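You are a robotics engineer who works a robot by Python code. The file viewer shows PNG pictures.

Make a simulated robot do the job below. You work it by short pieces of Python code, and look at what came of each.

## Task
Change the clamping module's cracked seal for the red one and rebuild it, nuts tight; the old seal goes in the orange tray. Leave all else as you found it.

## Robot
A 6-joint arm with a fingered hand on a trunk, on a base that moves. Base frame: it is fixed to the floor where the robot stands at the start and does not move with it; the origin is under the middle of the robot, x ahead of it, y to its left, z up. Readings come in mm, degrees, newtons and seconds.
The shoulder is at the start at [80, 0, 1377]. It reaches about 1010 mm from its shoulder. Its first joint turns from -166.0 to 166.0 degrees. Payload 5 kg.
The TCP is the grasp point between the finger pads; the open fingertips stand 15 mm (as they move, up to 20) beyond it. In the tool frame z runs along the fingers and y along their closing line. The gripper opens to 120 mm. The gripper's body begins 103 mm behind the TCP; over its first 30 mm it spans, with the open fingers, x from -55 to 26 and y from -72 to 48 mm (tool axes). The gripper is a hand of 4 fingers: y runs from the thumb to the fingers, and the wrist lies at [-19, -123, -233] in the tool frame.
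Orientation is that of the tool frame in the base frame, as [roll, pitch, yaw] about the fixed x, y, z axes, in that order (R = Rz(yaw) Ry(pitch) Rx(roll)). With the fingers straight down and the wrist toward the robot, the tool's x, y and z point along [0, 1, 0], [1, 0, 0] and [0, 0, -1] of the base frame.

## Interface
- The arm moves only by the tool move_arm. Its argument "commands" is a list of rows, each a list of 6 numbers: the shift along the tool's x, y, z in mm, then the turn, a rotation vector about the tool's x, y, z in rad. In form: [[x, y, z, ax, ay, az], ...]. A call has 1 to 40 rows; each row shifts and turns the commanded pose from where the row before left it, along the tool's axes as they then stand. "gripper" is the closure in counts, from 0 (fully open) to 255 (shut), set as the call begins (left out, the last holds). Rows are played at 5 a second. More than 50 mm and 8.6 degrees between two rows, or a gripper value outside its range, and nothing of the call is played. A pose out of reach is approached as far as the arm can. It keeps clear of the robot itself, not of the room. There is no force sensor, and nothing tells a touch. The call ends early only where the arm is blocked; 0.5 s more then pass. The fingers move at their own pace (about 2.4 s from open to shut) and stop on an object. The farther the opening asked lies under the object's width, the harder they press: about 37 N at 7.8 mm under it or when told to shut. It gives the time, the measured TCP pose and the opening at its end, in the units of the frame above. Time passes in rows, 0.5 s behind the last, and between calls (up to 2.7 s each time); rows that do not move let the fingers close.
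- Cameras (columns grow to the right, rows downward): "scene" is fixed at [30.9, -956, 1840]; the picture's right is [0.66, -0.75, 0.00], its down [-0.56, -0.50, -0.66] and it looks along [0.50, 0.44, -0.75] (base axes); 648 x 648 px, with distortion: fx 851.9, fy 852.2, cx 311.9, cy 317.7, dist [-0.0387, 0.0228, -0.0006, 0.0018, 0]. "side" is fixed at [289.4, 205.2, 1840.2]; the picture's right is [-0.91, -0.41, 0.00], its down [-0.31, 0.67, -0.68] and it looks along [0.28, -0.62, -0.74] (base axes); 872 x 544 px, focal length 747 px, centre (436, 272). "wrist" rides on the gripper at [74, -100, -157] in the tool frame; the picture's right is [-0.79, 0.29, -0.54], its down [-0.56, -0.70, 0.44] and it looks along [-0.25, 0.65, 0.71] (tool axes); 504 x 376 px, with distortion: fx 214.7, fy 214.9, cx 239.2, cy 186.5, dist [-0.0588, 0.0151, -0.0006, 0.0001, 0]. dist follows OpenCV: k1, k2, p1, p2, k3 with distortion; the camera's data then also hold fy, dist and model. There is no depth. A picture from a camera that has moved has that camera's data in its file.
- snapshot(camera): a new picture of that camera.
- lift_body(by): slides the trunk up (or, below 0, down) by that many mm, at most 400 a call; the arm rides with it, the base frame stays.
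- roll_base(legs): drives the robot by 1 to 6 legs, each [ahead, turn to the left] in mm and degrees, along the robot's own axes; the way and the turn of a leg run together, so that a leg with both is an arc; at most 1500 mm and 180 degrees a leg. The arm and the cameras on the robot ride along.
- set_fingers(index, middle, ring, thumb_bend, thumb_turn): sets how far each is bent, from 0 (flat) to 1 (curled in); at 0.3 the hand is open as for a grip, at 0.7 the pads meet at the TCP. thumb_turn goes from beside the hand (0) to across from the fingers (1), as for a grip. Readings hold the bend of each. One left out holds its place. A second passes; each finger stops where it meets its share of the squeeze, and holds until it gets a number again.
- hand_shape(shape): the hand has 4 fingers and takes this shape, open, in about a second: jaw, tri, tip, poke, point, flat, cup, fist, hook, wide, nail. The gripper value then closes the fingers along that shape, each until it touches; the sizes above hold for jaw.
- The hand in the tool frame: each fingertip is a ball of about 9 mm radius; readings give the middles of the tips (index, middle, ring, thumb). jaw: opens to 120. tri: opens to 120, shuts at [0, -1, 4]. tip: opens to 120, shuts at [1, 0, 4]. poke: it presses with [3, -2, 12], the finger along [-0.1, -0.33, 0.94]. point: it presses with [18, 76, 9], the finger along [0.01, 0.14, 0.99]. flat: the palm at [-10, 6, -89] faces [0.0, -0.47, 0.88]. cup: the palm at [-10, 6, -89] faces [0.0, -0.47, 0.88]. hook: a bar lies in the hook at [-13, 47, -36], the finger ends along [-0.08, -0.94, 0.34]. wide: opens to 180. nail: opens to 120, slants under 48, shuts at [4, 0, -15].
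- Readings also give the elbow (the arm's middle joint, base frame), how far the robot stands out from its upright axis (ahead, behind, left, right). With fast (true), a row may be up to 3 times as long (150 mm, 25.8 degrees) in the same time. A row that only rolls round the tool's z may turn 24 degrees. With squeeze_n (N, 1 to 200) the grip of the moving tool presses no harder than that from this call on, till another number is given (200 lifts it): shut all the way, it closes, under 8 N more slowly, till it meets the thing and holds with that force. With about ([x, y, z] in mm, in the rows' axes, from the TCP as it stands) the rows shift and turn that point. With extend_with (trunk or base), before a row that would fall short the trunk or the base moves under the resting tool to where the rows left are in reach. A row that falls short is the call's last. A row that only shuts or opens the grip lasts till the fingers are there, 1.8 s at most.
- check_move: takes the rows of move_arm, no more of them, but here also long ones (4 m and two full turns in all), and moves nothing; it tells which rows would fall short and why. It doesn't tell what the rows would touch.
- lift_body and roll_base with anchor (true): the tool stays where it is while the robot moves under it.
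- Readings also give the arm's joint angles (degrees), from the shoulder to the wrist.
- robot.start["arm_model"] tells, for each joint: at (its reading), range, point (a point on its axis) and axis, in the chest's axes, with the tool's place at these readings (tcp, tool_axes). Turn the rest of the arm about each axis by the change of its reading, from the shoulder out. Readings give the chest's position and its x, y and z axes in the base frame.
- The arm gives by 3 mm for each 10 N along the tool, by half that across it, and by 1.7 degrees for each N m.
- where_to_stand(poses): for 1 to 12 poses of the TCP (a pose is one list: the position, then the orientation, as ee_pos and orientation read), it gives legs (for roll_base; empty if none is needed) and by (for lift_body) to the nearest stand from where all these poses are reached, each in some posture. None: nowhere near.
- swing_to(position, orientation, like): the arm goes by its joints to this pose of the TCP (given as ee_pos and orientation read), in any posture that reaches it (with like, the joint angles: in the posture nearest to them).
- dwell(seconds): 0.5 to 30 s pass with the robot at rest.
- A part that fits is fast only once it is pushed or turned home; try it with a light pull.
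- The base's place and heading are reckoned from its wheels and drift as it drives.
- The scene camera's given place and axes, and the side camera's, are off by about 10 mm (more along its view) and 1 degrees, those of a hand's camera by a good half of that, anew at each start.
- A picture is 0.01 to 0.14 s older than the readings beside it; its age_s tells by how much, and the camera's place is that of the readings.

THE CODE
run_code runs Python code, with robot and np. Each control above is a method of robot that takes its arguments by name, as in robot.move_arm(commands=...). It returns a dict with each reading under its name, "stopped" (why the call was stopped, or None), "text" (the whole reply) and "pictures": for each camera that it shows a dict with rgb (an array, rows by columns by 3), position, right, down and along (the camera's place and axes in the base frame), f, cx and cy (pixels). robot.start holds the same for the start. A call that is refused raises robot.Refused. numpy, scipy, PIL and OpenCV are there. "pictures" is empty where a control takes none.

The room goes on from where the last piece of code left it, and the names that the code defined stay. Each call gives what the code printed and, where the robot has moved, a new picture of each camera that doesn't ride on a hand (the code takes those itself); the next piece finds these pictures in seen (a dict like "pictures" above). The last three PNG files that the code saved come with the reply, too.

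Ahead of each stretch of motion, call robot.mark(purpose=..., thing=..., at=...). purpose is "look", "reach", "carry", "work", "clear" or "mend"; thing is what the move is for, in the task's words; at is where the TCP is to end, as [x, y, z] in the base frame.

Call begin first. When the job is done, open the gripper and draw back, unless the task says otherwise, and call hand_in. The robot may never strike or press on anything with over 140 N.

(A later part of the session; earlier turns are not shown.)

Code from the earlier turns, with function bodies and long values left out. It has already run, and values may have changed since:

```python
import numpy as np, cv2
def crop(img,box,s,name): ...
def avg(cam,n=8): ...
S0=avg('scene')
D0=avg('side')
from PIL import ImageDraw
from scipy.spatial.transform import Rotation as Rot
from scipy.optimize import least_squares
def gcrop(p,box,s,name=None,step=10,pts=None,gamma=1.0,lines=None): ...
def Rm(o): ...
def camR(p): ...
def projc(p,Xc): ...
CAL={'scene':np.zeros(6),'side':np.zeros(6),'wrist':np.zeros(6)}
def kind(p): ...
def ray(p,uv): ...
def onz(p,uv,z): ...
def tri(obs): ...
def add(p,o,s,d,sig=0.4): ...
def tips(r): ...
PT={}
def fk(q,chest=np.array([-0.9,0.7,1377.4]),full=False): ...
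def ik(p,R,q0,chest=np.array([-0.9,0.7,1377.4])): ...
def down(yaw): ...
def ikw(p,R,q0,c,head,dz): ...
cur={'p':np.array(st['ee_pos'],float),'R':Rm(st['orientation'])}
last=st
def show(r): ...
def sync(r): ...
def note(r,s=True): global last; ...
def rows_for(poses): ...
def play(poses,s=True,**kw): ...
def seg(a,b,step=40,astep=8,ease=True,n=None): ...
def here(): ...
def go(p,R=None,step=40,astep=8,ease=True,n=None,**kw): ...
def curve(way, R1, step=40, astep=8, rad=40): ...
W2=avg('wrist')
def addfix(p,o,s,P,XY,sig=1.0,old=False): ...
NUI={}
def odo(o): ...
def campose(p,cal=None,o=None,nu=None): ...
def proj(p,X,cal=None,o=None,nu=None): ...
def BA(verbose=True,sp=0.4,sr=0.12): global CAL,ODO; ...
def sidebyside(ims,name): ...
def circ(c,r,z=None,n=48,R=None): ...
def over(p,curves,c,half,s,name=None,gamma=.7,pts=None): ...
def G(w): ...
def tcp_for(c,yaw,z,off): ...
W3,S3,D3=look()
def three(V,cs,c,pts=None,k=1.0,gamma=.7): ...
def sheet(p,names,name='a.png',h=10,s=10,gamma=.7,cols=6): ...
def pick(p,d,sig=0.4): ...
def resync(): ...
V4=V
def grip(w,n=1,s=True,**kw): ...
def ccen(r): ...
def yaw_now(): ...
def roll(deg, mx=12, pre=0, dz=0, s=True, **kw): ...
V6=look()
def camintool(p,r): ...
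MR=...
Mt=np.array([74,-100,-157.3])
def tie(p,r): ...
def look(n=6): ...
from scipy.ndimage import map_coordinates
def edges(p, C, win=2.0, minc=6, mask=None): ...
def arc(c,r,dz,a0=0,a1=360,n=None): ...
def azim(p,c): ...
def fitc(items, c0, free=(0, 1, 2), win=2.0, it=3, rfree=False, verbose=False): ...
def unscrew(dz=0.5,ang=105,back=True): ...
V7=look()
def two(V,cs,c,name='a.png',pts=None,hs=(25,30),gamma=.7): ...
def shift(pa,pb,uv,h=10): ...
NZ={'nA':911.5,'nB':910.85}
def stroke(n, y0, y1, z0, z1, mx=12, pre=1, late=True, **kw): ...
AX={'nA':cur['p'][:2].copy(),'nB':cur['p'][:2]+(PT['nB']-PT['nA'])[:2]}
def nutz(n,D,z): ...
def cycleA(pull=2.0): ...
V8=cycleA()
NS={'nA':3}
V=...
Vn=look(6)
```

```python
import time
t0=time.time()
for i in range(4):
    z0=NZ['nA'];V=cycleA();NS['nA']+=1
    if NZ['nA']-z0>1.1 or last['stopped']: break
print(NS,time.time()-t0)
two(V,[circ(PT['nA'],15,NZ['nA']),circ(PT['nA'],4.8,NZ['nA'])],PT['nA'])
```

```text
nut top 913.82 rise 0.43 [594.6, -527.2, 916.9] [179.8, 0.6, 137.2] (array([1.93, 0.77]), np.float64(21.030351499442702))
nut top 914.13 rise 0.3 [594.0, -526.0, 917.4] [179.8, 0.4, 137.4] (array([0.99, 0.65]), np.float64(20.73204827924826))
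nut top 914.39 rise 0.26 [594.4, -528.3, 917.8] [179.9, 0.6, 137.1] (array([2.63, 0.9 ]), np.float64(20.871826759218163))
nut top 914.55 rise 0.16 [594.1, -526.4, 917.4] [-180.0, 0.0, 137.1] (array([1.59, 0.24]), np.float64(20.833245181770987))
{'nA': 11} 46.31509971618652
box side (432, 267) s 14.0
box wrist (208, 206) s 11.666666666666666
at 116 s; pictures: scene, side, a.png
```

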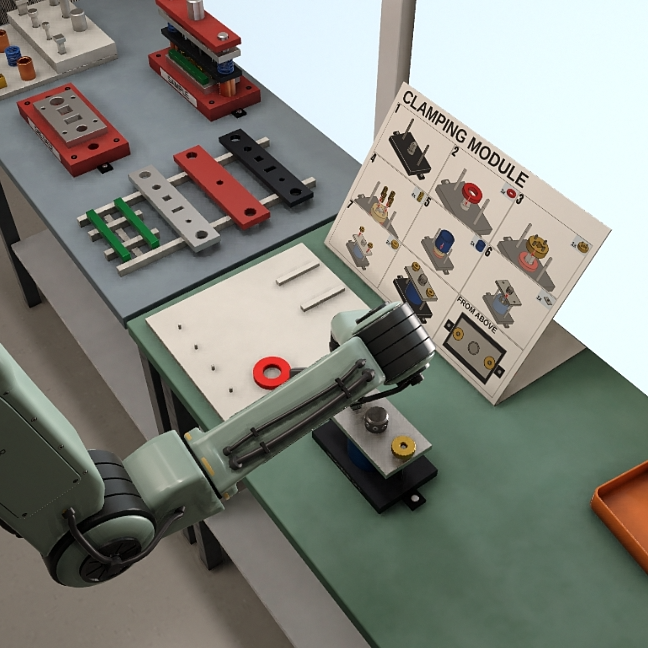

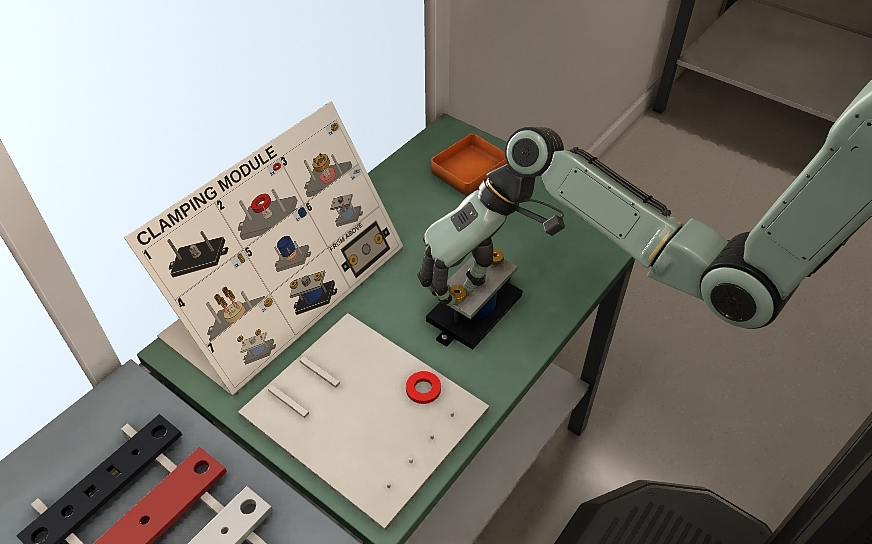

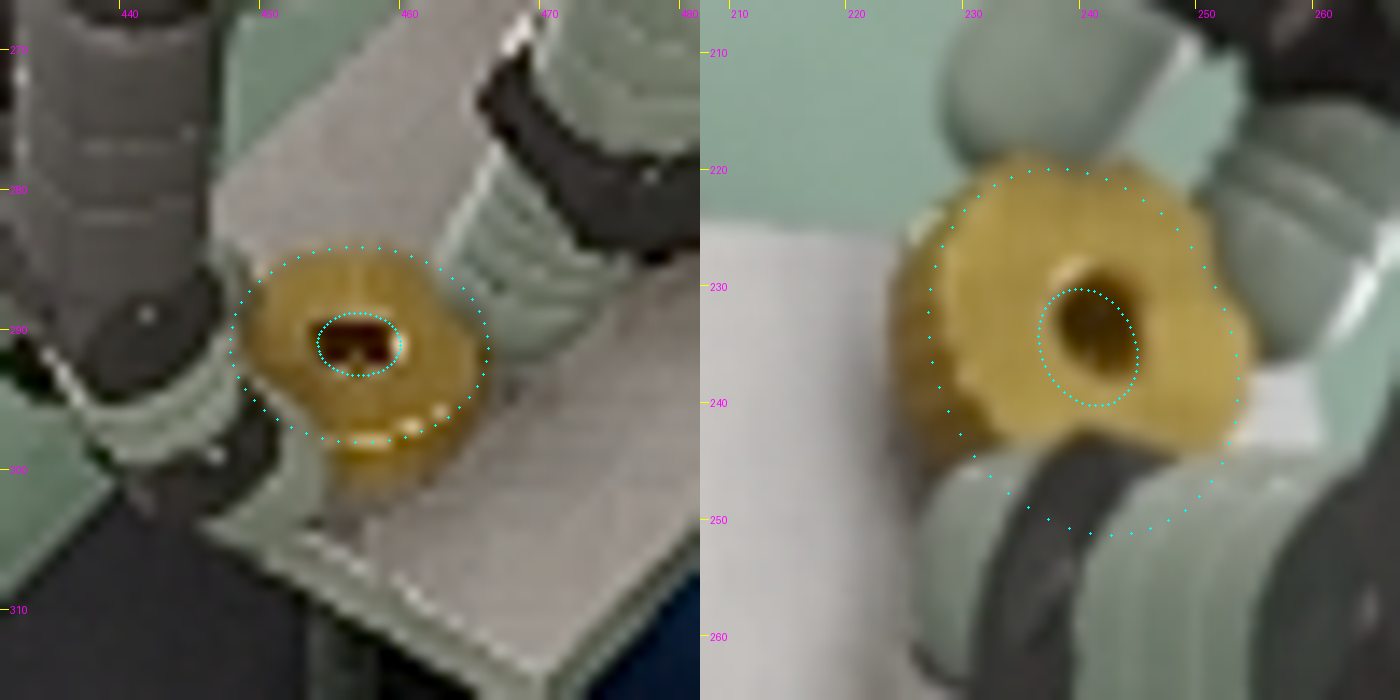

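```python
from scipy.ndimage import gaussian_filter1d
PT['B1']=PT['B2']+PT['B4']-PT['B3']
MC=(PT['nA']+PT['nB'])/2;MU=(PT['nA']-PT['nB']);MU[2]=0;MU/=np.linalg.norm(MU);MV=np.array([MU[1],-MU[0],0])
print('centre',MC,'yaw',np.degrees(np.arctan2(MU[1],MU[0])),'base c',(PT['B2']+PT['B4'])/2,'plate c',np.mean([PT['P%d'%i] for i in (1,2,3,4)],0))
def line(a,b,d=4,trim=3):
    a=np.array(a,float);b=np.array(b,float);L=np.linalg.norm(b-a);t=np.linspace(trim/L,1-trim/L,max(4,int(L/d)))[:,None];return a+(b-a)*t
HM=np.zeros((376,504),np.uint8)
cv2.fillPoly(HM,[np.int32([[222,200],[250,160],[300,125],[340,122],[400,150],[504,180],[504,376],[450,376],[385,310],[360,260],[290,310],[240,305],[212,290],[215,245]])],1)
def notHand(U):
    u=np.round(U).astype(int);ok=(u[:,0]>3)&(u[:,0]<500)&(u[:,1]>3)&(u[:,1]<372)
    return ok&(HM[np.clip(u[:,1],0,375),np.clip(u[:,0],0,503)]==0)
def inImg(p):
    H_,W_=p['rgb'].shape[:2]
    return lambda U:(U[:,0]>3)&(U[:,0]<W_-4)&(U[:,1]>3)&(U[:,1]<H_-4)
STATE={'plate':True,'red':True}
def model(p,PT=PT):
    t,R=campose(p);E=[]
    def box(names,zb,near_top,near_bot):
        Q=[PT[n] for n in names];c=np.mean(Q,0)
        for i in range(4):
            a,b=Q[i],Q[(i+1)%4];m=(a+b)/2;nrm=m-c;face=(t-m)[:2]@nrm[:2]/np.linalg.norm(nrm[:2])
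            if face<-5 or near_top: E.append((names[i],line(a,b)))
            if face>20 and near_bot: E.append((names[i]+'b',line(np.r_[a[:2],zb],np.r_[b[:2],zb])))
    box(['M1','M2','M3','M4'],820,True,False)
    box(['B1','B2','B3','B4'],PT['B2b'][2],False,True)
    if STATE['plate']: box(['P1','P2','P3','P4'],0,True,False)
    E.append(('SHr',line(PT['SH2'],PT['SH3'],8)));E.append(('SHt',line(PT['SH1'],PT['SH2'],8)));E.append(('SHl',line(PT['SH1'],PT['SH4'],8)))
    if STATE['red']:
        az=azim(p,PT['red']);E.append(('red',arc(PT['red'],RR,0,az+95,az+265)));E.append(('redi',arc(PT['red'],RI,0,az-80,az+80)))
    return [(n,C[((C-t)@R)[:,2]>40]) for n,C in E if (((C-t)@R)[:,2]>40).sum()>3]
def inview(p,C):
    t,R=campose(p);X=(C-t)@R;return np.hypot(X[:,0],X[:,1])/X[:,2]<1.55
def collect(p,win,minc=12):
    out=[]
    for n,C in model(p):
        C=C[inview(p,C)]
        if len(C)<4: continue
        i,E,N,s=edges(p,C,win,minc,notHand if kind(p)=='wrist' else inImg(p))
        if len(i): out.append((n,C[i],E,N))
    return out
def pnp(p,verbose=True,name=None):
    nu=np.array(NUI.get(id(p),np.zeros(6)));KEEP.append(p)
    for win in (4,2.5,1.5):
        NUI[id(p)]=nu;d=collect(p,win);C=np.concatenate([x[1] for x in d]);E=np.concatenate([x[2] for x in d]);N=np.concatenate([x[3] for x in d])
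        f=lambda x:np.r_[((proj(p,C,nu=x)-E)*N).sum(1),x/[2,2,2,.8,.8,.8]*.3]
        s=least_squares(f,nu,loss='cauchy',f_scale=win/5);nu=s.x
    NUI[id(p)]=nu;res=s.fun[:-6];sd=np.sqrt(np.diag(np.linalg.inv(s.jac.T@s.jac)))*0.5
    if verbose: print('pnp',nu,'sd',sd,'n',len(res),'mad',np.median(np.abs(res)).round(2),{n:(len(c),float(np.median(((proj(p,c)-e)*k).sum(1)).round(2))) for n,c,e,k in d} if verbose==2 else '')
    if name:
        im=gcrop(p,(0,0,504,376),2.5,step=0);dr=ImageDraw.Draw(im)
        for (u,v),e in zip(proj(p,C),res): dr.ellipse([(u+.5)*2.5-1.5,(v+.5)*2.5-1.5,(u+.5)*2.5+1.5,(v+.5)*2.5+1.5],fill=(0,0,255) if abs(e)<.5 else (255,0,255))
        im.save(name)
    return nu
KEEP=[]
def toolpose(p):
    # true tool pose from the fitted wrist camera pose
    t,R=campose(p);c=CAL['wrist'];Rc=MR@Rot.from_rotvec(np.radians(c[3:])).as_matrix();tc=Mt+MR@c[:3]
    Rt=R@Rc.T;return t-Rt@tc,Rt
print(fitc([(p,26,0,95,265) for p in (S0,D0,W2,W3,V6[0])],PT['red'],rfree=True,free=(0,1)),fitc([(p,13,0,-80,80) for p in (S0,D0,W2,W3,V6[0])],PT['red'],rfree=True,free=(0,1)))
RR=26;RI=13
NUI0=dict(NUI)
for p in (W2,W3,V4[0],V6[0]): print(NUI0[id(p)]);pnp(p,2,'a.png' if p is W3 else 'b.png')
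NUI.update(NUI0)
```

```text
centre [ 581.89 -579.7   911.35] yaw 77.6675310776361 base c [ 581.75 -579.95  833.8 ] plate c [ 581.9  -579.71  894.81]
(array([ 587.1 , -383.33,  839.19]), np.float64(2.1250427870690007)) (array([ 587.1 , -383.51,  839.19]), np.float64(0.49026914400387767))
[-0.25  0.32  0.62  0.01  0.1   0.07]
pnp [-0.35  0.75  0.04 -0.13 -0.07  0.09] sd [0.23 0.21 0.45 0.04 0.08 0.03] n 406 mad 0.12 {'M1': (31, -0.11), 'M2': (19, -0.02), 'M3': (75, -0.01), 'M4': (62, 0.01), 'B1b': (24, 0.12), 'B2b': (37, 0.1), 'B3': (2, 0.76), 'B4': (10, 0.02), 'P1': (19, 0.38), 'P2': (15, -0.16), 'P4': (9, -0.22), 'SHr': (9, -0.11), 'SHt': (31, -0.01), 'SHl': (20, 0.25), 'red': (17, 1.27), 'redi': (26, 0.1)}
[-0.2  -0.27 -0.17 -0.07  0.02  0.08]
pnp [-0.71 -0.21  0.4  -0.21 -0.09  0.27] sd [0.27 0.44 0.49 0.23 0.15 0.06] n 199 mad 0.16 {'M3': (62, -0.07), 'M4': (24, -0.04), 'B1b': (18, 0.18), 'B2': (10, 0.41), 'B4': (8, 0.17), 'P1': (15, -0.07), 'P4': (7, 0.16), 'SHr': (29, -0.09), 'redi': (26, 0.69)}
[ 0.51 -0.75 -0.72 -0.1   0.02  0.12]
pnp [ 0.17 -0.91 -0.1  -0.12  0.03  0.19] sd [0.19 0.39 0.54 0.32 0.18 0.06] n 171 mad 0.18 {'M3': (60, -0.11), 'M4': (17, -0.1), 'B1b': (18, 0.14), 'B2': (5, 0.64), 'B4': (11, -0.01), 'P1': (7, -0.25), 'P4': (4, 0.19), 'SHr': (23, -0.2), 'redi': (26, 0.32)}
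[-0.63 -0.01  0.51  0.19 -0.09 -0.4 ]
pnp [-0.79 -0.25  0.2   0.19 -0.02 -0.49] sd [0.11 0.14 0.19 0.04 0.03 0.03] n 439 mad 0.23 {'M1': (75, 0.12), 'M2': (62, -0.27), 'M3': (48, 0.2), 'M4': (35, -0.24), 'B1': (8, 0.28), 'B2b': (32, 0.57), 'B3': (1, -0.08), 'B4': (1, 0.97), 'P1': (5, 0.04), 'P2': (28, -0.15), 'P4': (13, 0.1), 'SHr': (11, -0.19), 'SHt': (35, 0.14), 'SHl': (35, 0.2), 'red': (24, 0.96), 'redi': (26, 0.49)}
at 116 s; pictures: a.png, b.png
```

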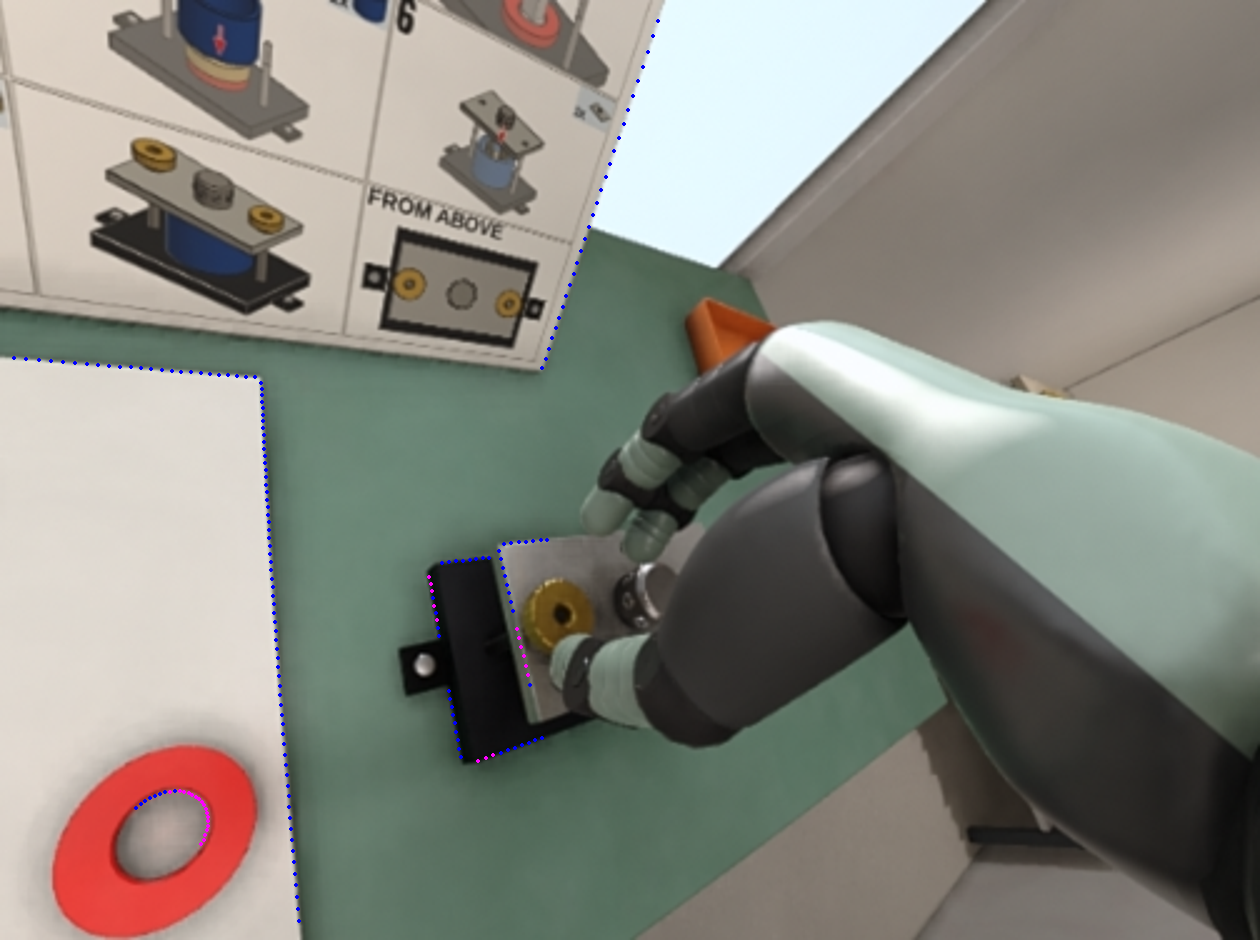

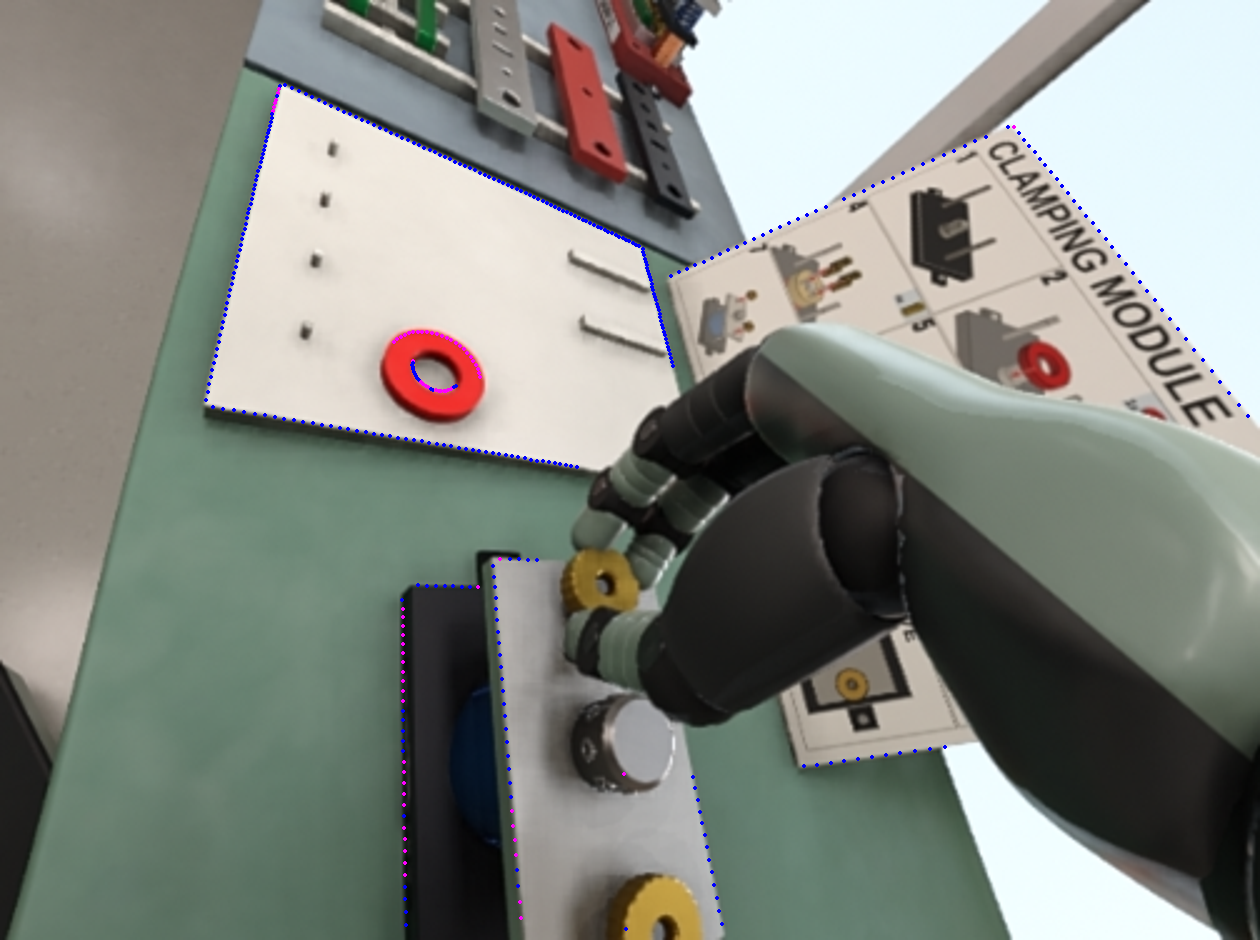

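```python
RR=28.1;RI=13.5;PT['red']=np.array([587.1,-383.4,839.2])
def angles(deg,mx):
    a=abs(deg);head=[3.5,8.2];mid=a-2*sum(head);k=max(1,int(np.ceil(mid/mx)))
    return np.sign(deg)*np.array(head+[mid/k]*k+head[::-1])
def stroke2(n,y1,zmid,z1,mx=13,pre=1,**kw):
    y0=cur['yaw'];d=angles(y1-y0,mx);ys=y0+np.cumsum(d);c=np.r_[AX[n],0];p0=cur['p'].copy();z0=p0[2]
    zs=[z0+(zmid-z0)*.5,zmid]+[zmid]*(len(d)-4)+[zmid+(z1-zmid)*.55,z1]
    poses=[here()]*pre+[(c+[0,0,z],down(y)) for y,z in zip(ys,zs)]
    r=play(poses,False,**kw);cur['yaw']=y1;return r
cur['yaw']=137
def nutw(W,n,z):
    pnp(W,False);return fitc([(W,4.8,0,100,260),(W,15,0,-50,20)],np.r_[PT[n][:2],z],free=(2,),win=2.5)[2]
for V_,z in ((V6,911.2),(V7,911.5),(V8,911.9),(Vn,913.4),(V,914.7)): print(z,nutw(V_[0],'nA',z+1).round(2),toolpose(V_[0])[0],V_[0]['r']['ee_pos'])
NZ['nA']=914.75;TURN={'nA':11*105}
def cycle(n,ya,yb,pull=2.0,lift=6):
    z=NZ[n]+1.0
    stroke2(n,ya,z+lift,z,mx=20,gripper=G(35))
    rise=(yb-ya)/360*1.25
    r=stroke2(n,yb,z+rise/2,z+rise+pull,gripper=G(8),squeeze_n=30);TURN[n]+=yb-ya;NZ[n]+=rise
    V=look(3);zz=nutw(V[0],n,NZ[n]+1)
    print(n,'turned',TURN[n],'thread says',round(NZ[n],2),'seen',zz.round(2),'tcp true',toolpose(V[0])[0],'cmd z',cur['p'][2].round(1),r['ee_pos'],ccen(r)[0]);V[0]['nz']=zz
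    return V
z=NZ['nA']+1
V=cycle('nA',32,200)
two(V,[circ(PT['nA'],15,NZ['nA']),circ(PT['nA'],4.8,NZ['nA'])],PT['nA'],hs=(35,50))
```

```text
911.2 910.22 [ 592.91 -527.74  912.41] [593.7, -527.4, 912.1]
911.5 910.77 [ 593.03 -527.58  912.35] [594.7, -526.6, 913.5]
911.9 911.02 [ 592.08 -528.46  912.77] [592.9, -527.9, 914.0]
913.4 912.26 [ 591.94 -527.41  913.91] [592.8, -526.0, 915.2]
914.7 914.07 [ 592.94 -527.58  916.51] [594.1, -526.4, 917.4]
nA turned 1323 thread says 915.33 seen 916.35 tcp true [ 594.25 -527.3   916.8 ] cmd z 918.3 [594.7, -526.6, 917.0] [1.13 0.23]
box side (422, 257) s 10.0
box wrist (189, 184) s 7.0
at 124 s; pictures: scene, side, a.png
```

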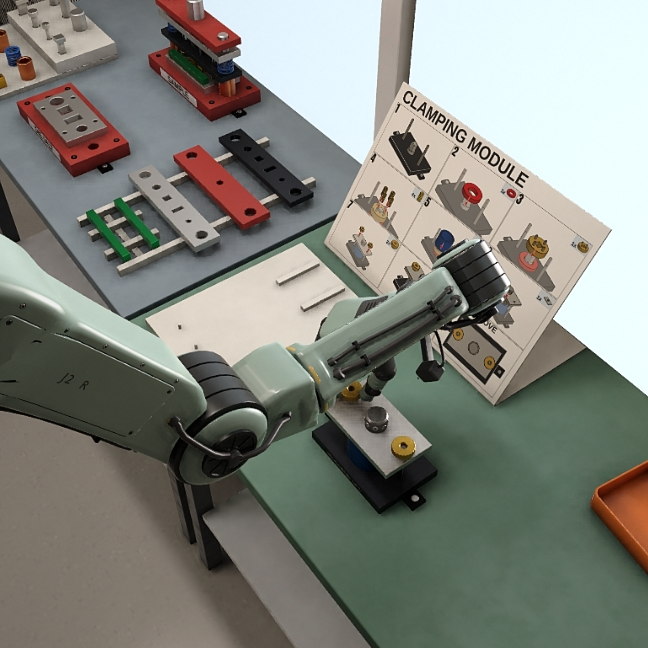

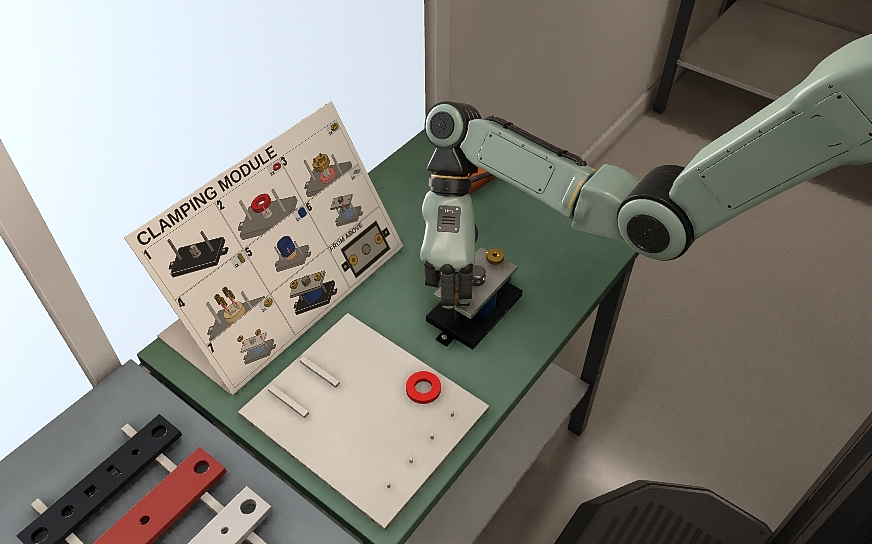

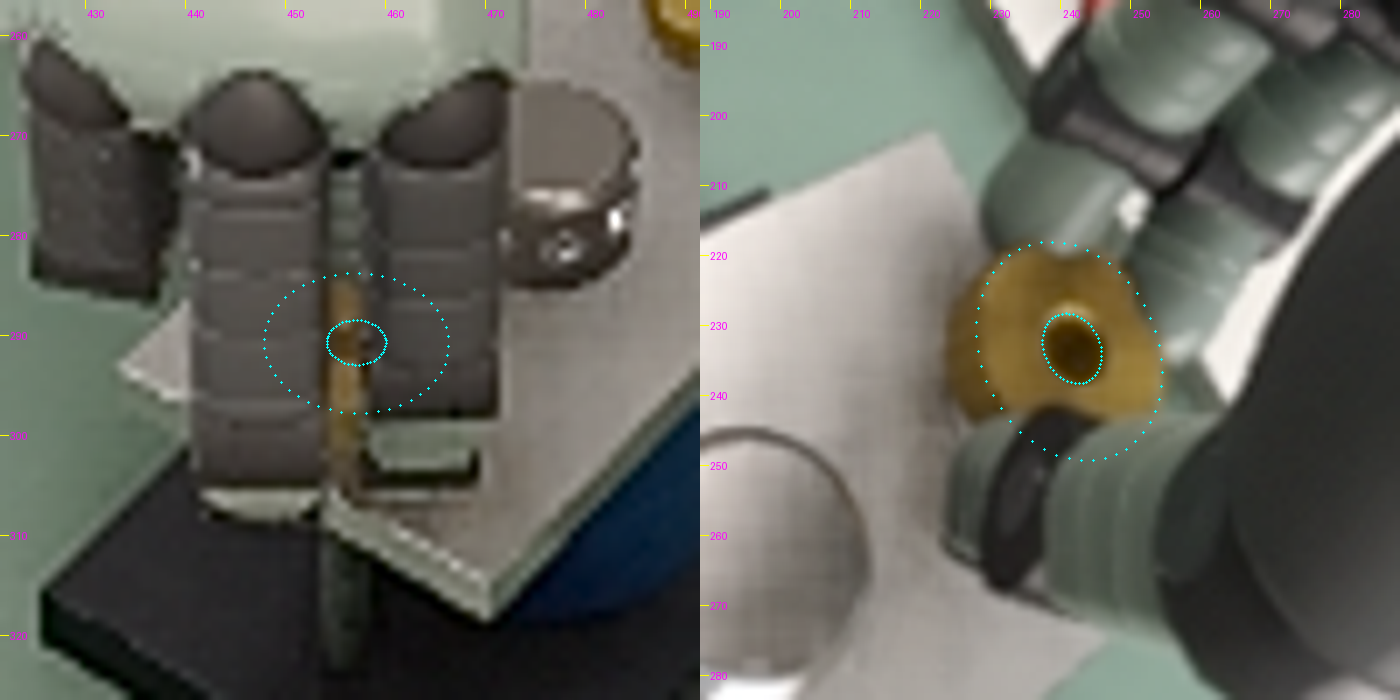

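```python
def nuts(S,n,z,a0=-50,a1=30): return fitc([(S,14.6,0,a0,a1)],np.r_[PT[n][:2],z],free=(2,),win=2.0)[2]
print('start',nuts(S0,'nA',911),'now',nuts(V[1],'nA',915.5))
ims=[over(V[1],[circ(PT['nA'],15,NZ['nA'])],PT['nA'],20,12)]
for i in range(2):
    V=cycle('nA',32,200);zz=nuts(V[1],'nA',NZ['nA']+1);print('   scene',zz)
    ims.append(over(V[1],[circ(PT['nA'],15,NZ['nA'])],PT['nA'],20,12))
    if zz>NZ['nA']+1.3 or V[0]['nz']>NZ['nA']+2.2 or last['stopped']: break
sidebyside(ims,'a.png')
```

```text
start 910.9483754101147 now 914.6139981592542
box scene (330, 369) s 12
nA turned 1491 thread says 915.92 seen 916.37 tcp true [ 594.15 -527.68  917.92] cmd z 918.9 [595.6, -526.8, 918.7] [1.74 0.71]
   scene 914.4998898584012
box scene (330, 369) s 12
nA turned 1659 thread says 916.5 seen 917.37 tcp true [ 592.17 -528.03  918.42] cmd z 919.5 [593.4, -526.3, 918.9] [-0.45  0.36]
   scene 915.9943188456117
box scene (330, 369) s 12
at 141 s; pictures: scene, side, a.png
```

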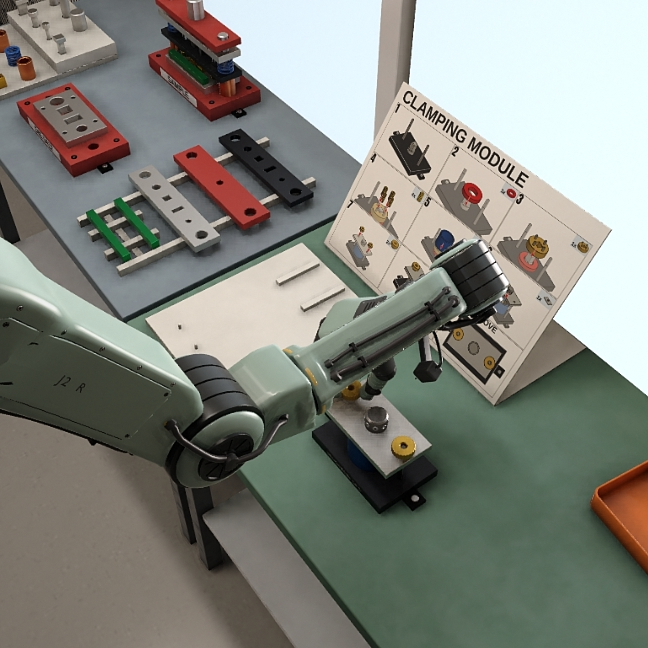

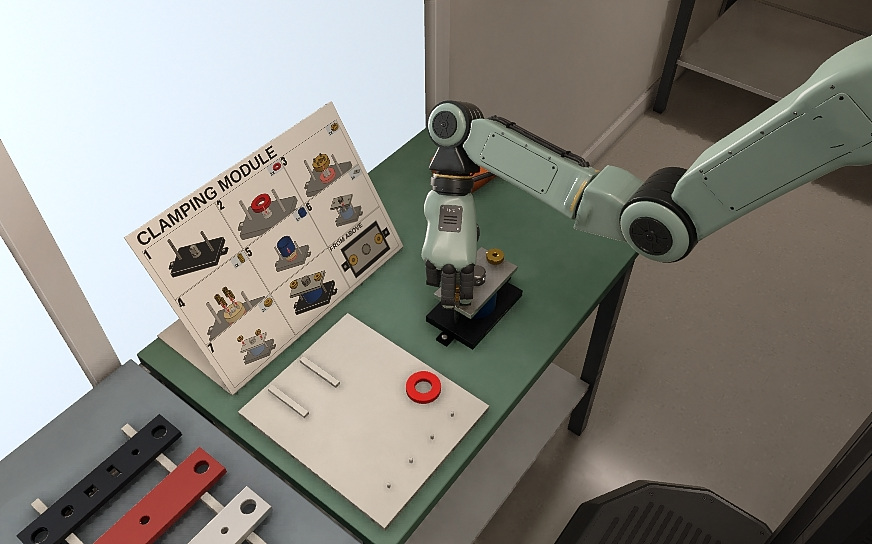

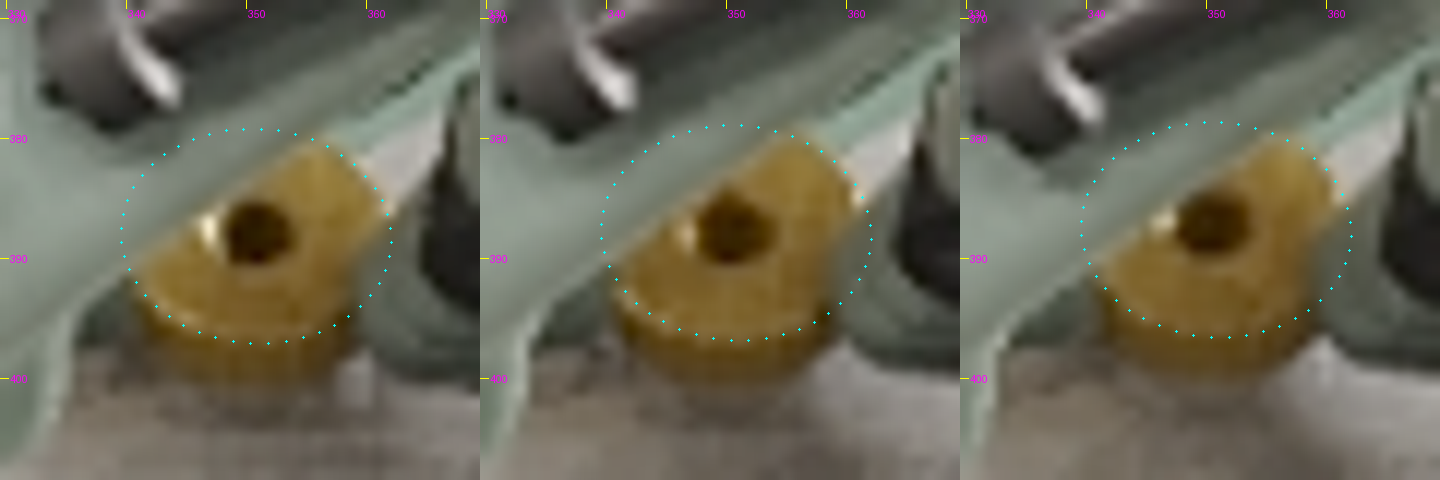

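```python
def holez(p,n,z):
    c=np.r_[PT[n][:2],z];u=proj(p,c)[0]
    for k in range(4):
        g=np.arange(-4,4.01,.25);X,Y=np.meshgrid(g,g);I=map_coordinates(p['rgb'][...,0].astype(float),[Y+u[1],X+u[0]],order=1)
        m=(X**2+Y**2)<16;w=np.clip(0.72*np.percentile(I[m],85)-I,0,None)*m
        u=u+[(w*X).sum()/w.sum(),(w*Y).sum()/w.sum()]
    a=proj(p,c)[0];d=proj(p,c+[0,0,1])[0]-a
    return z+(u-a)@d/(d@d)
print(holez(V[1],'nA',916.5))
ims=[]
for i in range(4):
    zb=holez(V[1],'nA',NZ['nA']);V=cycle('nA',32,200);zz=holez(V[1],'nA',NZ['nA']+1);print('   scene',zz,zz-zb)
    ims.append(over(V[1],[circ(PT['nA'],15,NZ['nA'])],PT['nA'],20,9))
    if zz-zb>1.3 or zz-zb<0.05 or last['stopped']: break
sidebyside(ims,'a.png')
```

```text
916.8488267425006
nA turned 1827 thread says 917.08 seen 915.85 tcp true [ 594.41 -527.28  919.2 ] cmd z 920.1 [595.0, -526.1, 920.8] [2.78 0.67]
   scene 915.7493117209617 -1.0995150215388776
box scene (330, 369) s 9
at 150 s; pictures: scene, side, a.png
```

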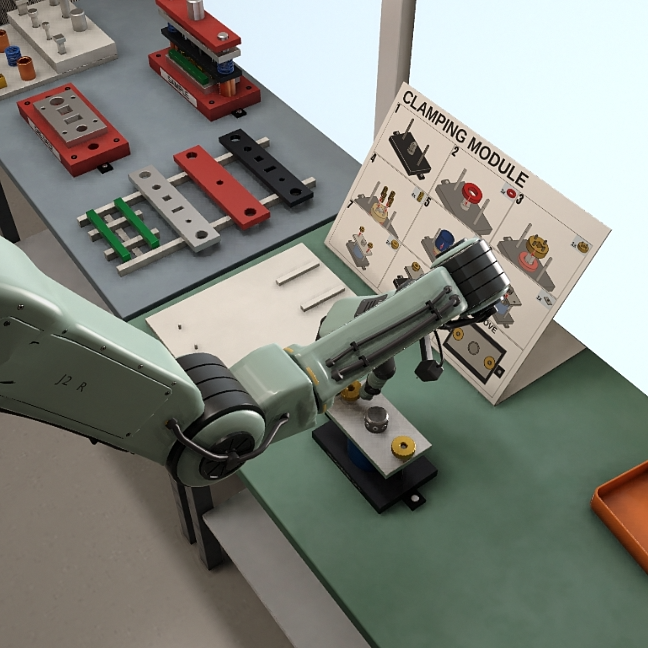

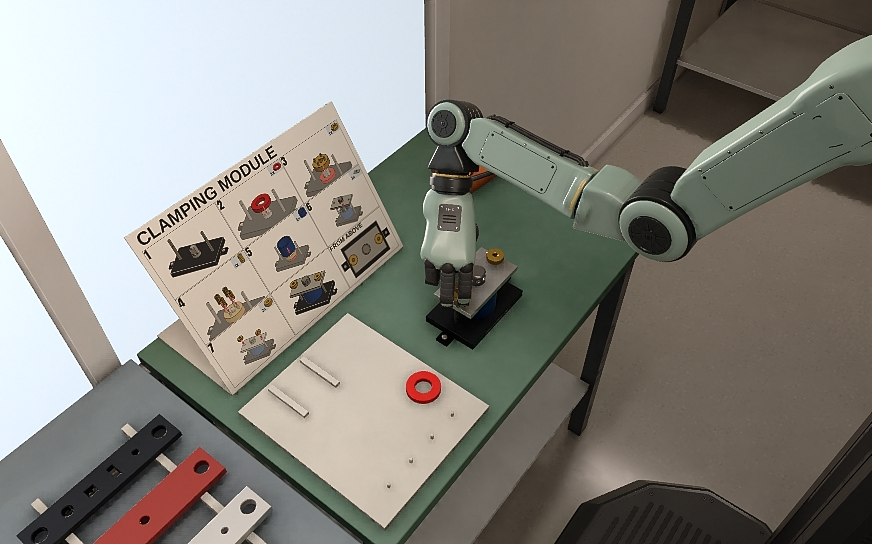

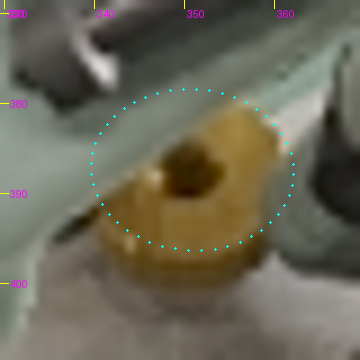

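```python
Vn=look(8);pnp(Vn[0]);show(last)
cs=[circ(PT['nA'],15,915),circ(PT['nA'],4.8,915)]
sidebyside([over(Vn[0],cs,PT['nA'],35,10),over(Vn[1],cs,PT['nA'],20,17.5)],'a.png')
```

```text
pnp [-0.66 -1.14 -1.6   0.02 -0.25 -0.36] sd [0.13 0.15 0.35 0.1  0.09 0.05] n 218 mad 0.17 
t 149.7 pos [595.0, -526.1, 920.8] ori [-179.9, 0.6, -160.0] w 17.4 stop None
   tips [[10.6, 20.2, 5.1], [-12.8, 14.8, 2.9], [-32.8, -5.5, -78.1], [0.1, -20.2, 3.3]] bend [0.62, 0.67, 1.0, 0.63, 1.0]
   q [0.4, 24.0, 0.0, 70.0, 33.4, -111.8, -115.0] chest [44.8, -502.2, 1524.8] cmd-meas [-2.3 -0.5 -0.7] [-0.1  0.6  0. ]
box wrist (202, 199) s 10
box scene (330, 369) s 17.5
at 150 s; pictures: a.png
```

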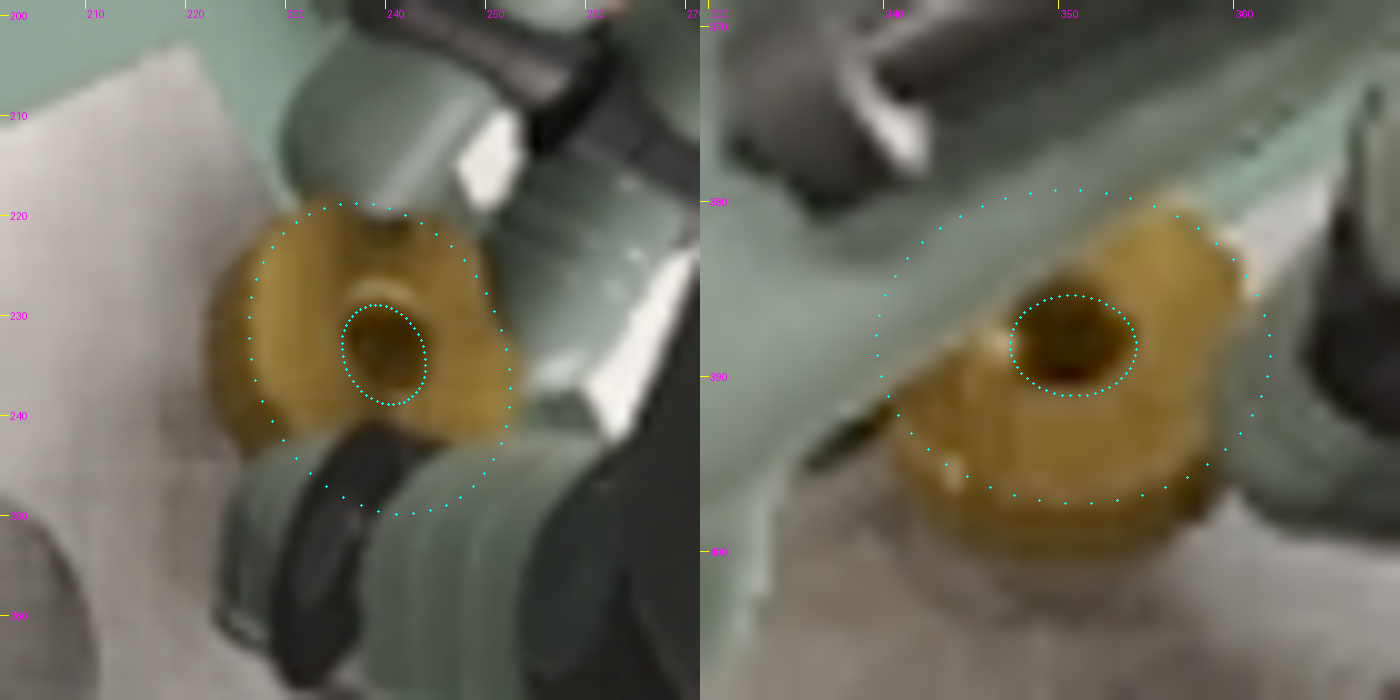

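```python
NZ['nA']=914.6
AX['nA']=np.array([593.1,-526.4])
stroke2('nA',45,922,915.0,mx=20,gripper=G(35))
Vo=look(4);pnp(Vo[0]);print('open: nut z',fitc([(Vo[0],4.8,0,100,260),(Vo[0],15,0,-50,60),(Vo[0],15,0,100,200)],np.r_[PT['nA'][:2],914.6],free=(2,),verbose=True),toolpose(Vo[0])[0])
ims=[over(Vo[0],[circ(PT['nA'],15,914.6),circ(PT['nA'],4.8,914.6)],PT['nA'],30,11)]
p,R=here()
r=play([(p,R)]+[(p+[0,0,dz],down(y)) for y,dz in ((49,0),(57,0.2),(65,.8),(73,2),(81,3.5),(87,5),(90,6))],gripper=G(10),squeeze_n=20);cur['yaw']=90
V=look(4);pnp(V[0]);print(toolpose(V[0])[0],ccen(r))
cs=[circ(PT['nA'],15,920.6),circ(PT['nA'],4.8,920.6)]
ims+=[over(V[0],cs,PT['nA'],30,11)];sidebyside(ims,'a.png')
sidebyside([over(V[1],cs,PT['nA'],25,14),over(V[2],cs,PT['nA'],25,14)],'b.png')
```

```text
pnp [0.25 0.1  0.11 0.12 0.09 0.05] sd [0.13 0.29 0.34 0.2  0.1  0.04] n 204 mad 0.13 
fit [ 593.44 -526.84  915.63] dr 0.0 n 50 mad 0.37
open: nut z [ 593.44 -526.84  915.63] [ 592.48 -526.71  915.88]
box wrist (209, 204) s 11
t 156.5 pos [593.1, -525.3, 922.7] ori [179.9, 0.4, 89.8] w 19.5 stop None
   tips [[12.6, 18.8, 4.1], [-11.8, 18.2, 4.1], [-33.0, -5.3, -77.8], [-0.4, -20.7, 2.6]] bend [0.63, 0.64, 1.0, 0.63, 1.0]
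   q [-7.9, -4.3, 0.0, 107.2, 2.3, -65.8, -4.5] chest [43.4, -500.8, 1524.3] cmd-meas [ 0.  -1.1 -1.7] [0.4 0.1 0.2]
pnp [-0.49 -1.06 -2.79 -0.   -0.22 -0.36] sd [0.11 0.08 0.2  0.03 0.04 0.03] n 377 mad 0.13 
[ 592.52 -526.43  919.96] (array([0.84, 0.78]), np.float64(21.518071352520256))
box wrist (208, 205) s 11
box scene (325, 364) s 14
box side (432, 267) s 14
at 156 s; pictures: scene, side, a.png, b.png
```

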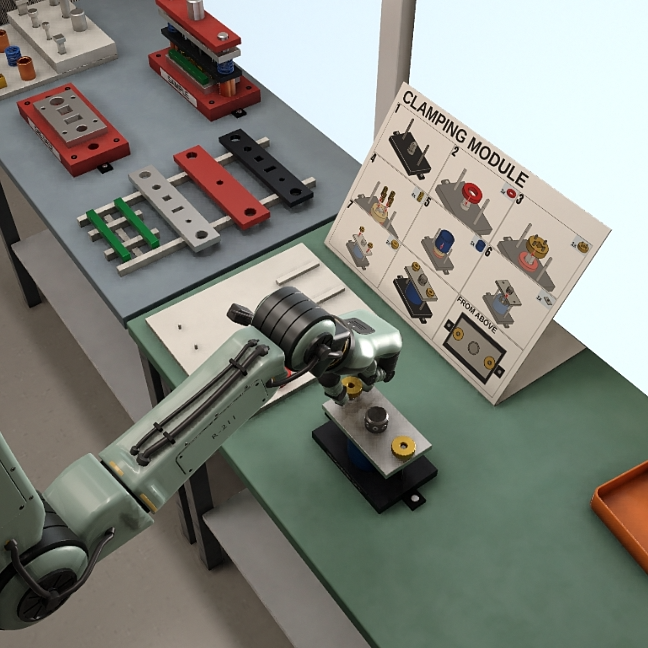

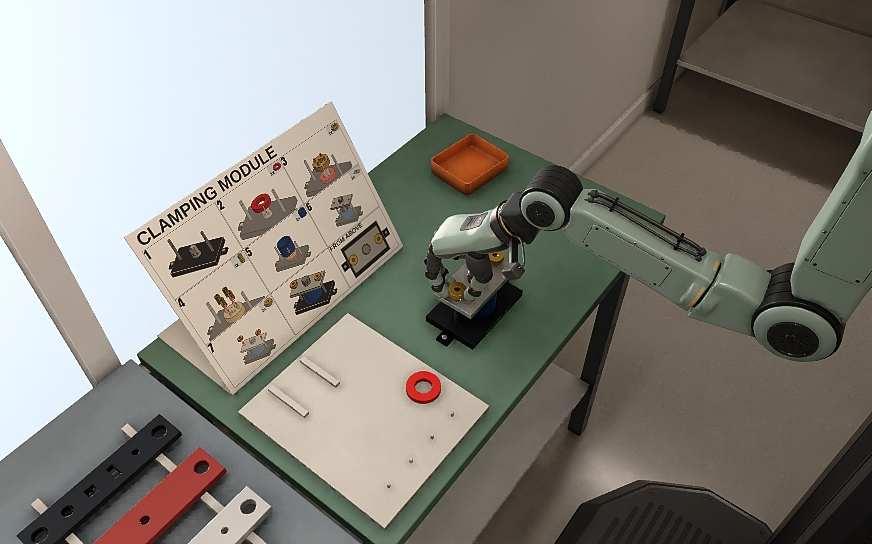

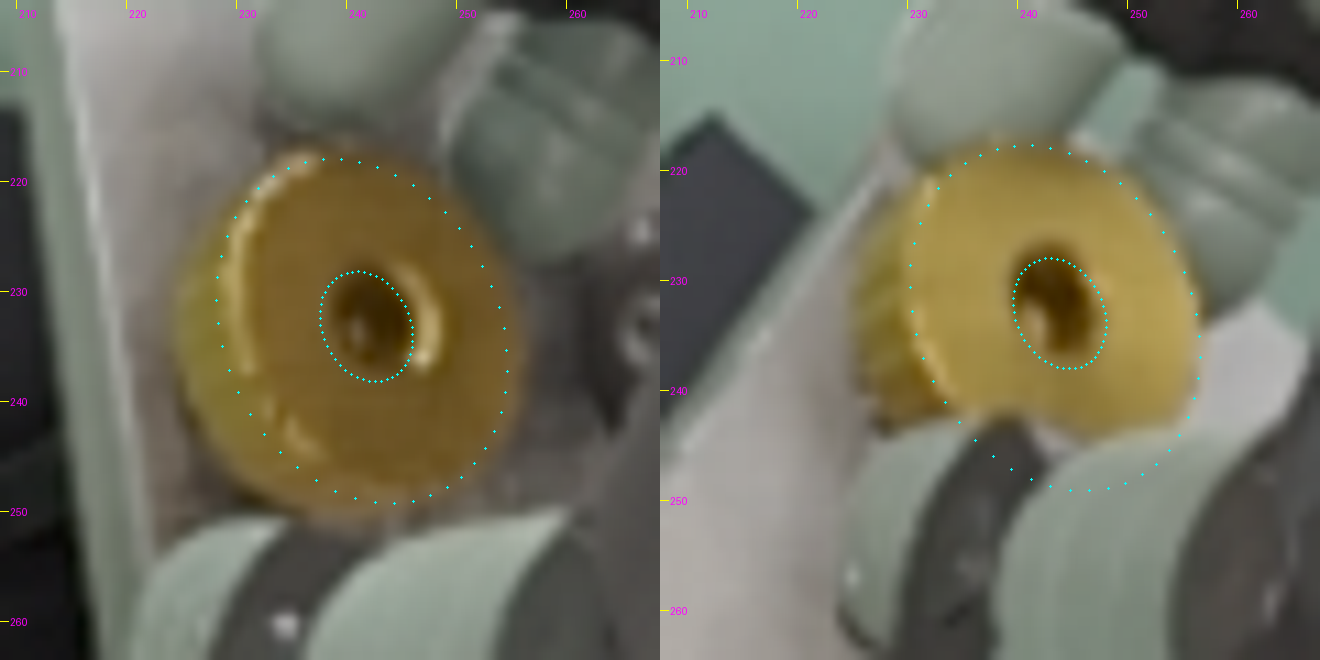

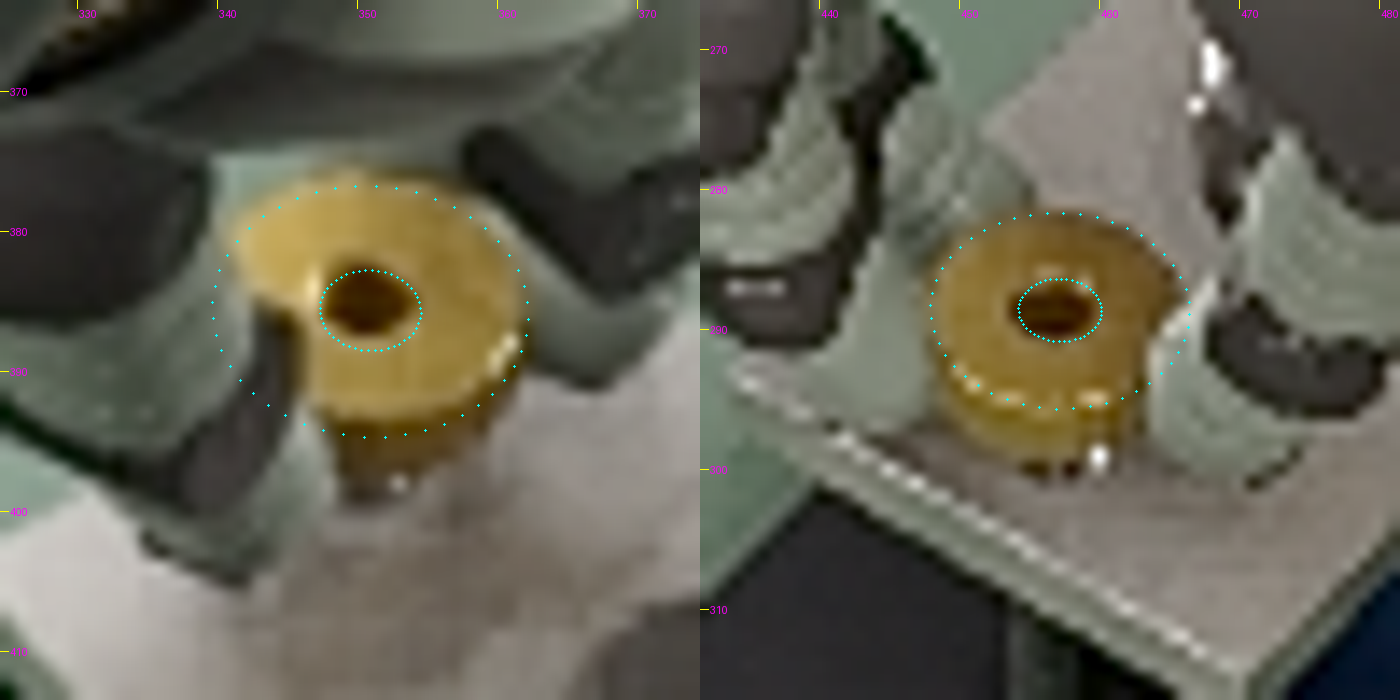

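```python
REF={'nutA_on':V}
MA=(PT['M4']-PT['M3']);MA/=np.linalg.norm(MA);MB=(PT['M2']-PT['M3']);MB/=np.linalg.norm(MB)
def mat(a,b,z): q=PT['M3']+a*MA+b*MB;return np.array([q[0],q[1],z])
def lin(p1,n,R=None,a=None):
    a=a or here();return seg(a,(p1,a[1] if R is None else R),ease=False,n=n)
def path(way,R1,step=35,astep=8,rad=40,start=None,ease=(True,True)):
    p0,R0=start or here()
    P=[np.array(p0,float)]+[np.array(w,float) for w in way];D=[P[0]]
    for i in range(1,len(P)-1):
        a,b,c=P[i-1],P[i],P[i+1];la=np.linalg.norm(b-a);lc=np.linalg.norm(c-b)
        r=min(rad,la*(1 if i==1 else .5),lc*(1 if i==len(P)-2 else .5));s=b+(a-b)/la*r;e=b+(c-b)/lc*r
        for t in np.linspace(0,1,12): D.append((1-t)**2*s+2*t*(1-t)*b+t*t*e)
    D.append(P[-1]);D=np.array(D);L=np.r_[0,np.cumsum(np.linalg.norm(np.diff(D,axis=0),axis=1)+1e-9)]
    if R1 is None: R1=R0
    elif np.isscalar(R1): R1=down(R1)
    rv=Rot.from_matrix(R0.T@R1).as_rotvec()
    n=max(2,int(np.ceil(1.45*max(L[-1]/step,np.degrees(np.linalg.norm(rv))/astep))));out=[]
    for i in range(1,n+1):
        t=i/n;t=0.85*(3*t*t-2*t**3)+0.15*t
        out.append((np.array([np.interp(t*L[-1],L,D[:,k]) for k in range(3)]),R0@Rot.from_rotvec(rv*t).as_matrix()))
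    return out
PLACE={'nA':mat(85,210,845.3),'nB':mat(165,210,845.3)}
robot.mark(purpose='carry',thing='near nut of the clamping module',at=PLACE['nA'].tolist())
p=cur['p'].copy();q=PLACE['nA']
P1_=lin(p+[0,0,8],2)
P2_=path([p+[0,0,40],q+[0,0,70],q+[0,0,6]],None,rad=30,start=P1_[-1])
r=play(P1_+P2_)
V=look(4);pnp(V[0]);print(toolpose(V[0])[0],cur['p'],ccen(r))
c=fitc([(V[0],15,0,-50,20),(V[0],15,0,120,220),(V[1],15,0,100,260),(V[2],15,0,100,260)],cur['p'],verbose=True)
three(V,[circ(c,15),circ(c,4.8)],c,k=.6)
```

```text
t 160.7 pos [610.6, -215.1, 850.7] ori [-179.9, 0.0, 89.8] w 19.5 stop None
   tips [[12.6, 18.8, 4.1], [-11.8, 18.2, 4.1], [-33.0, -5.3, -77.8], [-0.4, -20.7, 2.6]] bend [0.63, 0.64, 1.0, 0.63, 1.0]
   q [-50.0, 12.4, 0.0, 75.6, -25.3, -60.0, 45.4] chest [43.3, -500.6, 1524.3] cmd-meas [-0.2  0.4  0.6] [-0.  -0.1  0.2]
pnp [-0.01  0.76 -2.4  -0.14 -0.1   0.09] sd [0.1  0.1  0.38 0.09 0.03 0.04] n 256 mad 0.13 
[ 610.6  -214.3   848.35] [ 610.37 -214.72  851.3 ] (array([0.84, 0.78]), np.float64(21.518071352520256))
fit [ 611.14 -212.89  851.06] dr 0.0 n 70 mad 0.24
box scene (172, 270) s 16.666666666666668
box side (332, 441) s 20.833333333333336
box wrist (206, 194) s 13.333333333333334
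at 161 s; pictures: scene, side, a.png, b.png, c.png
```

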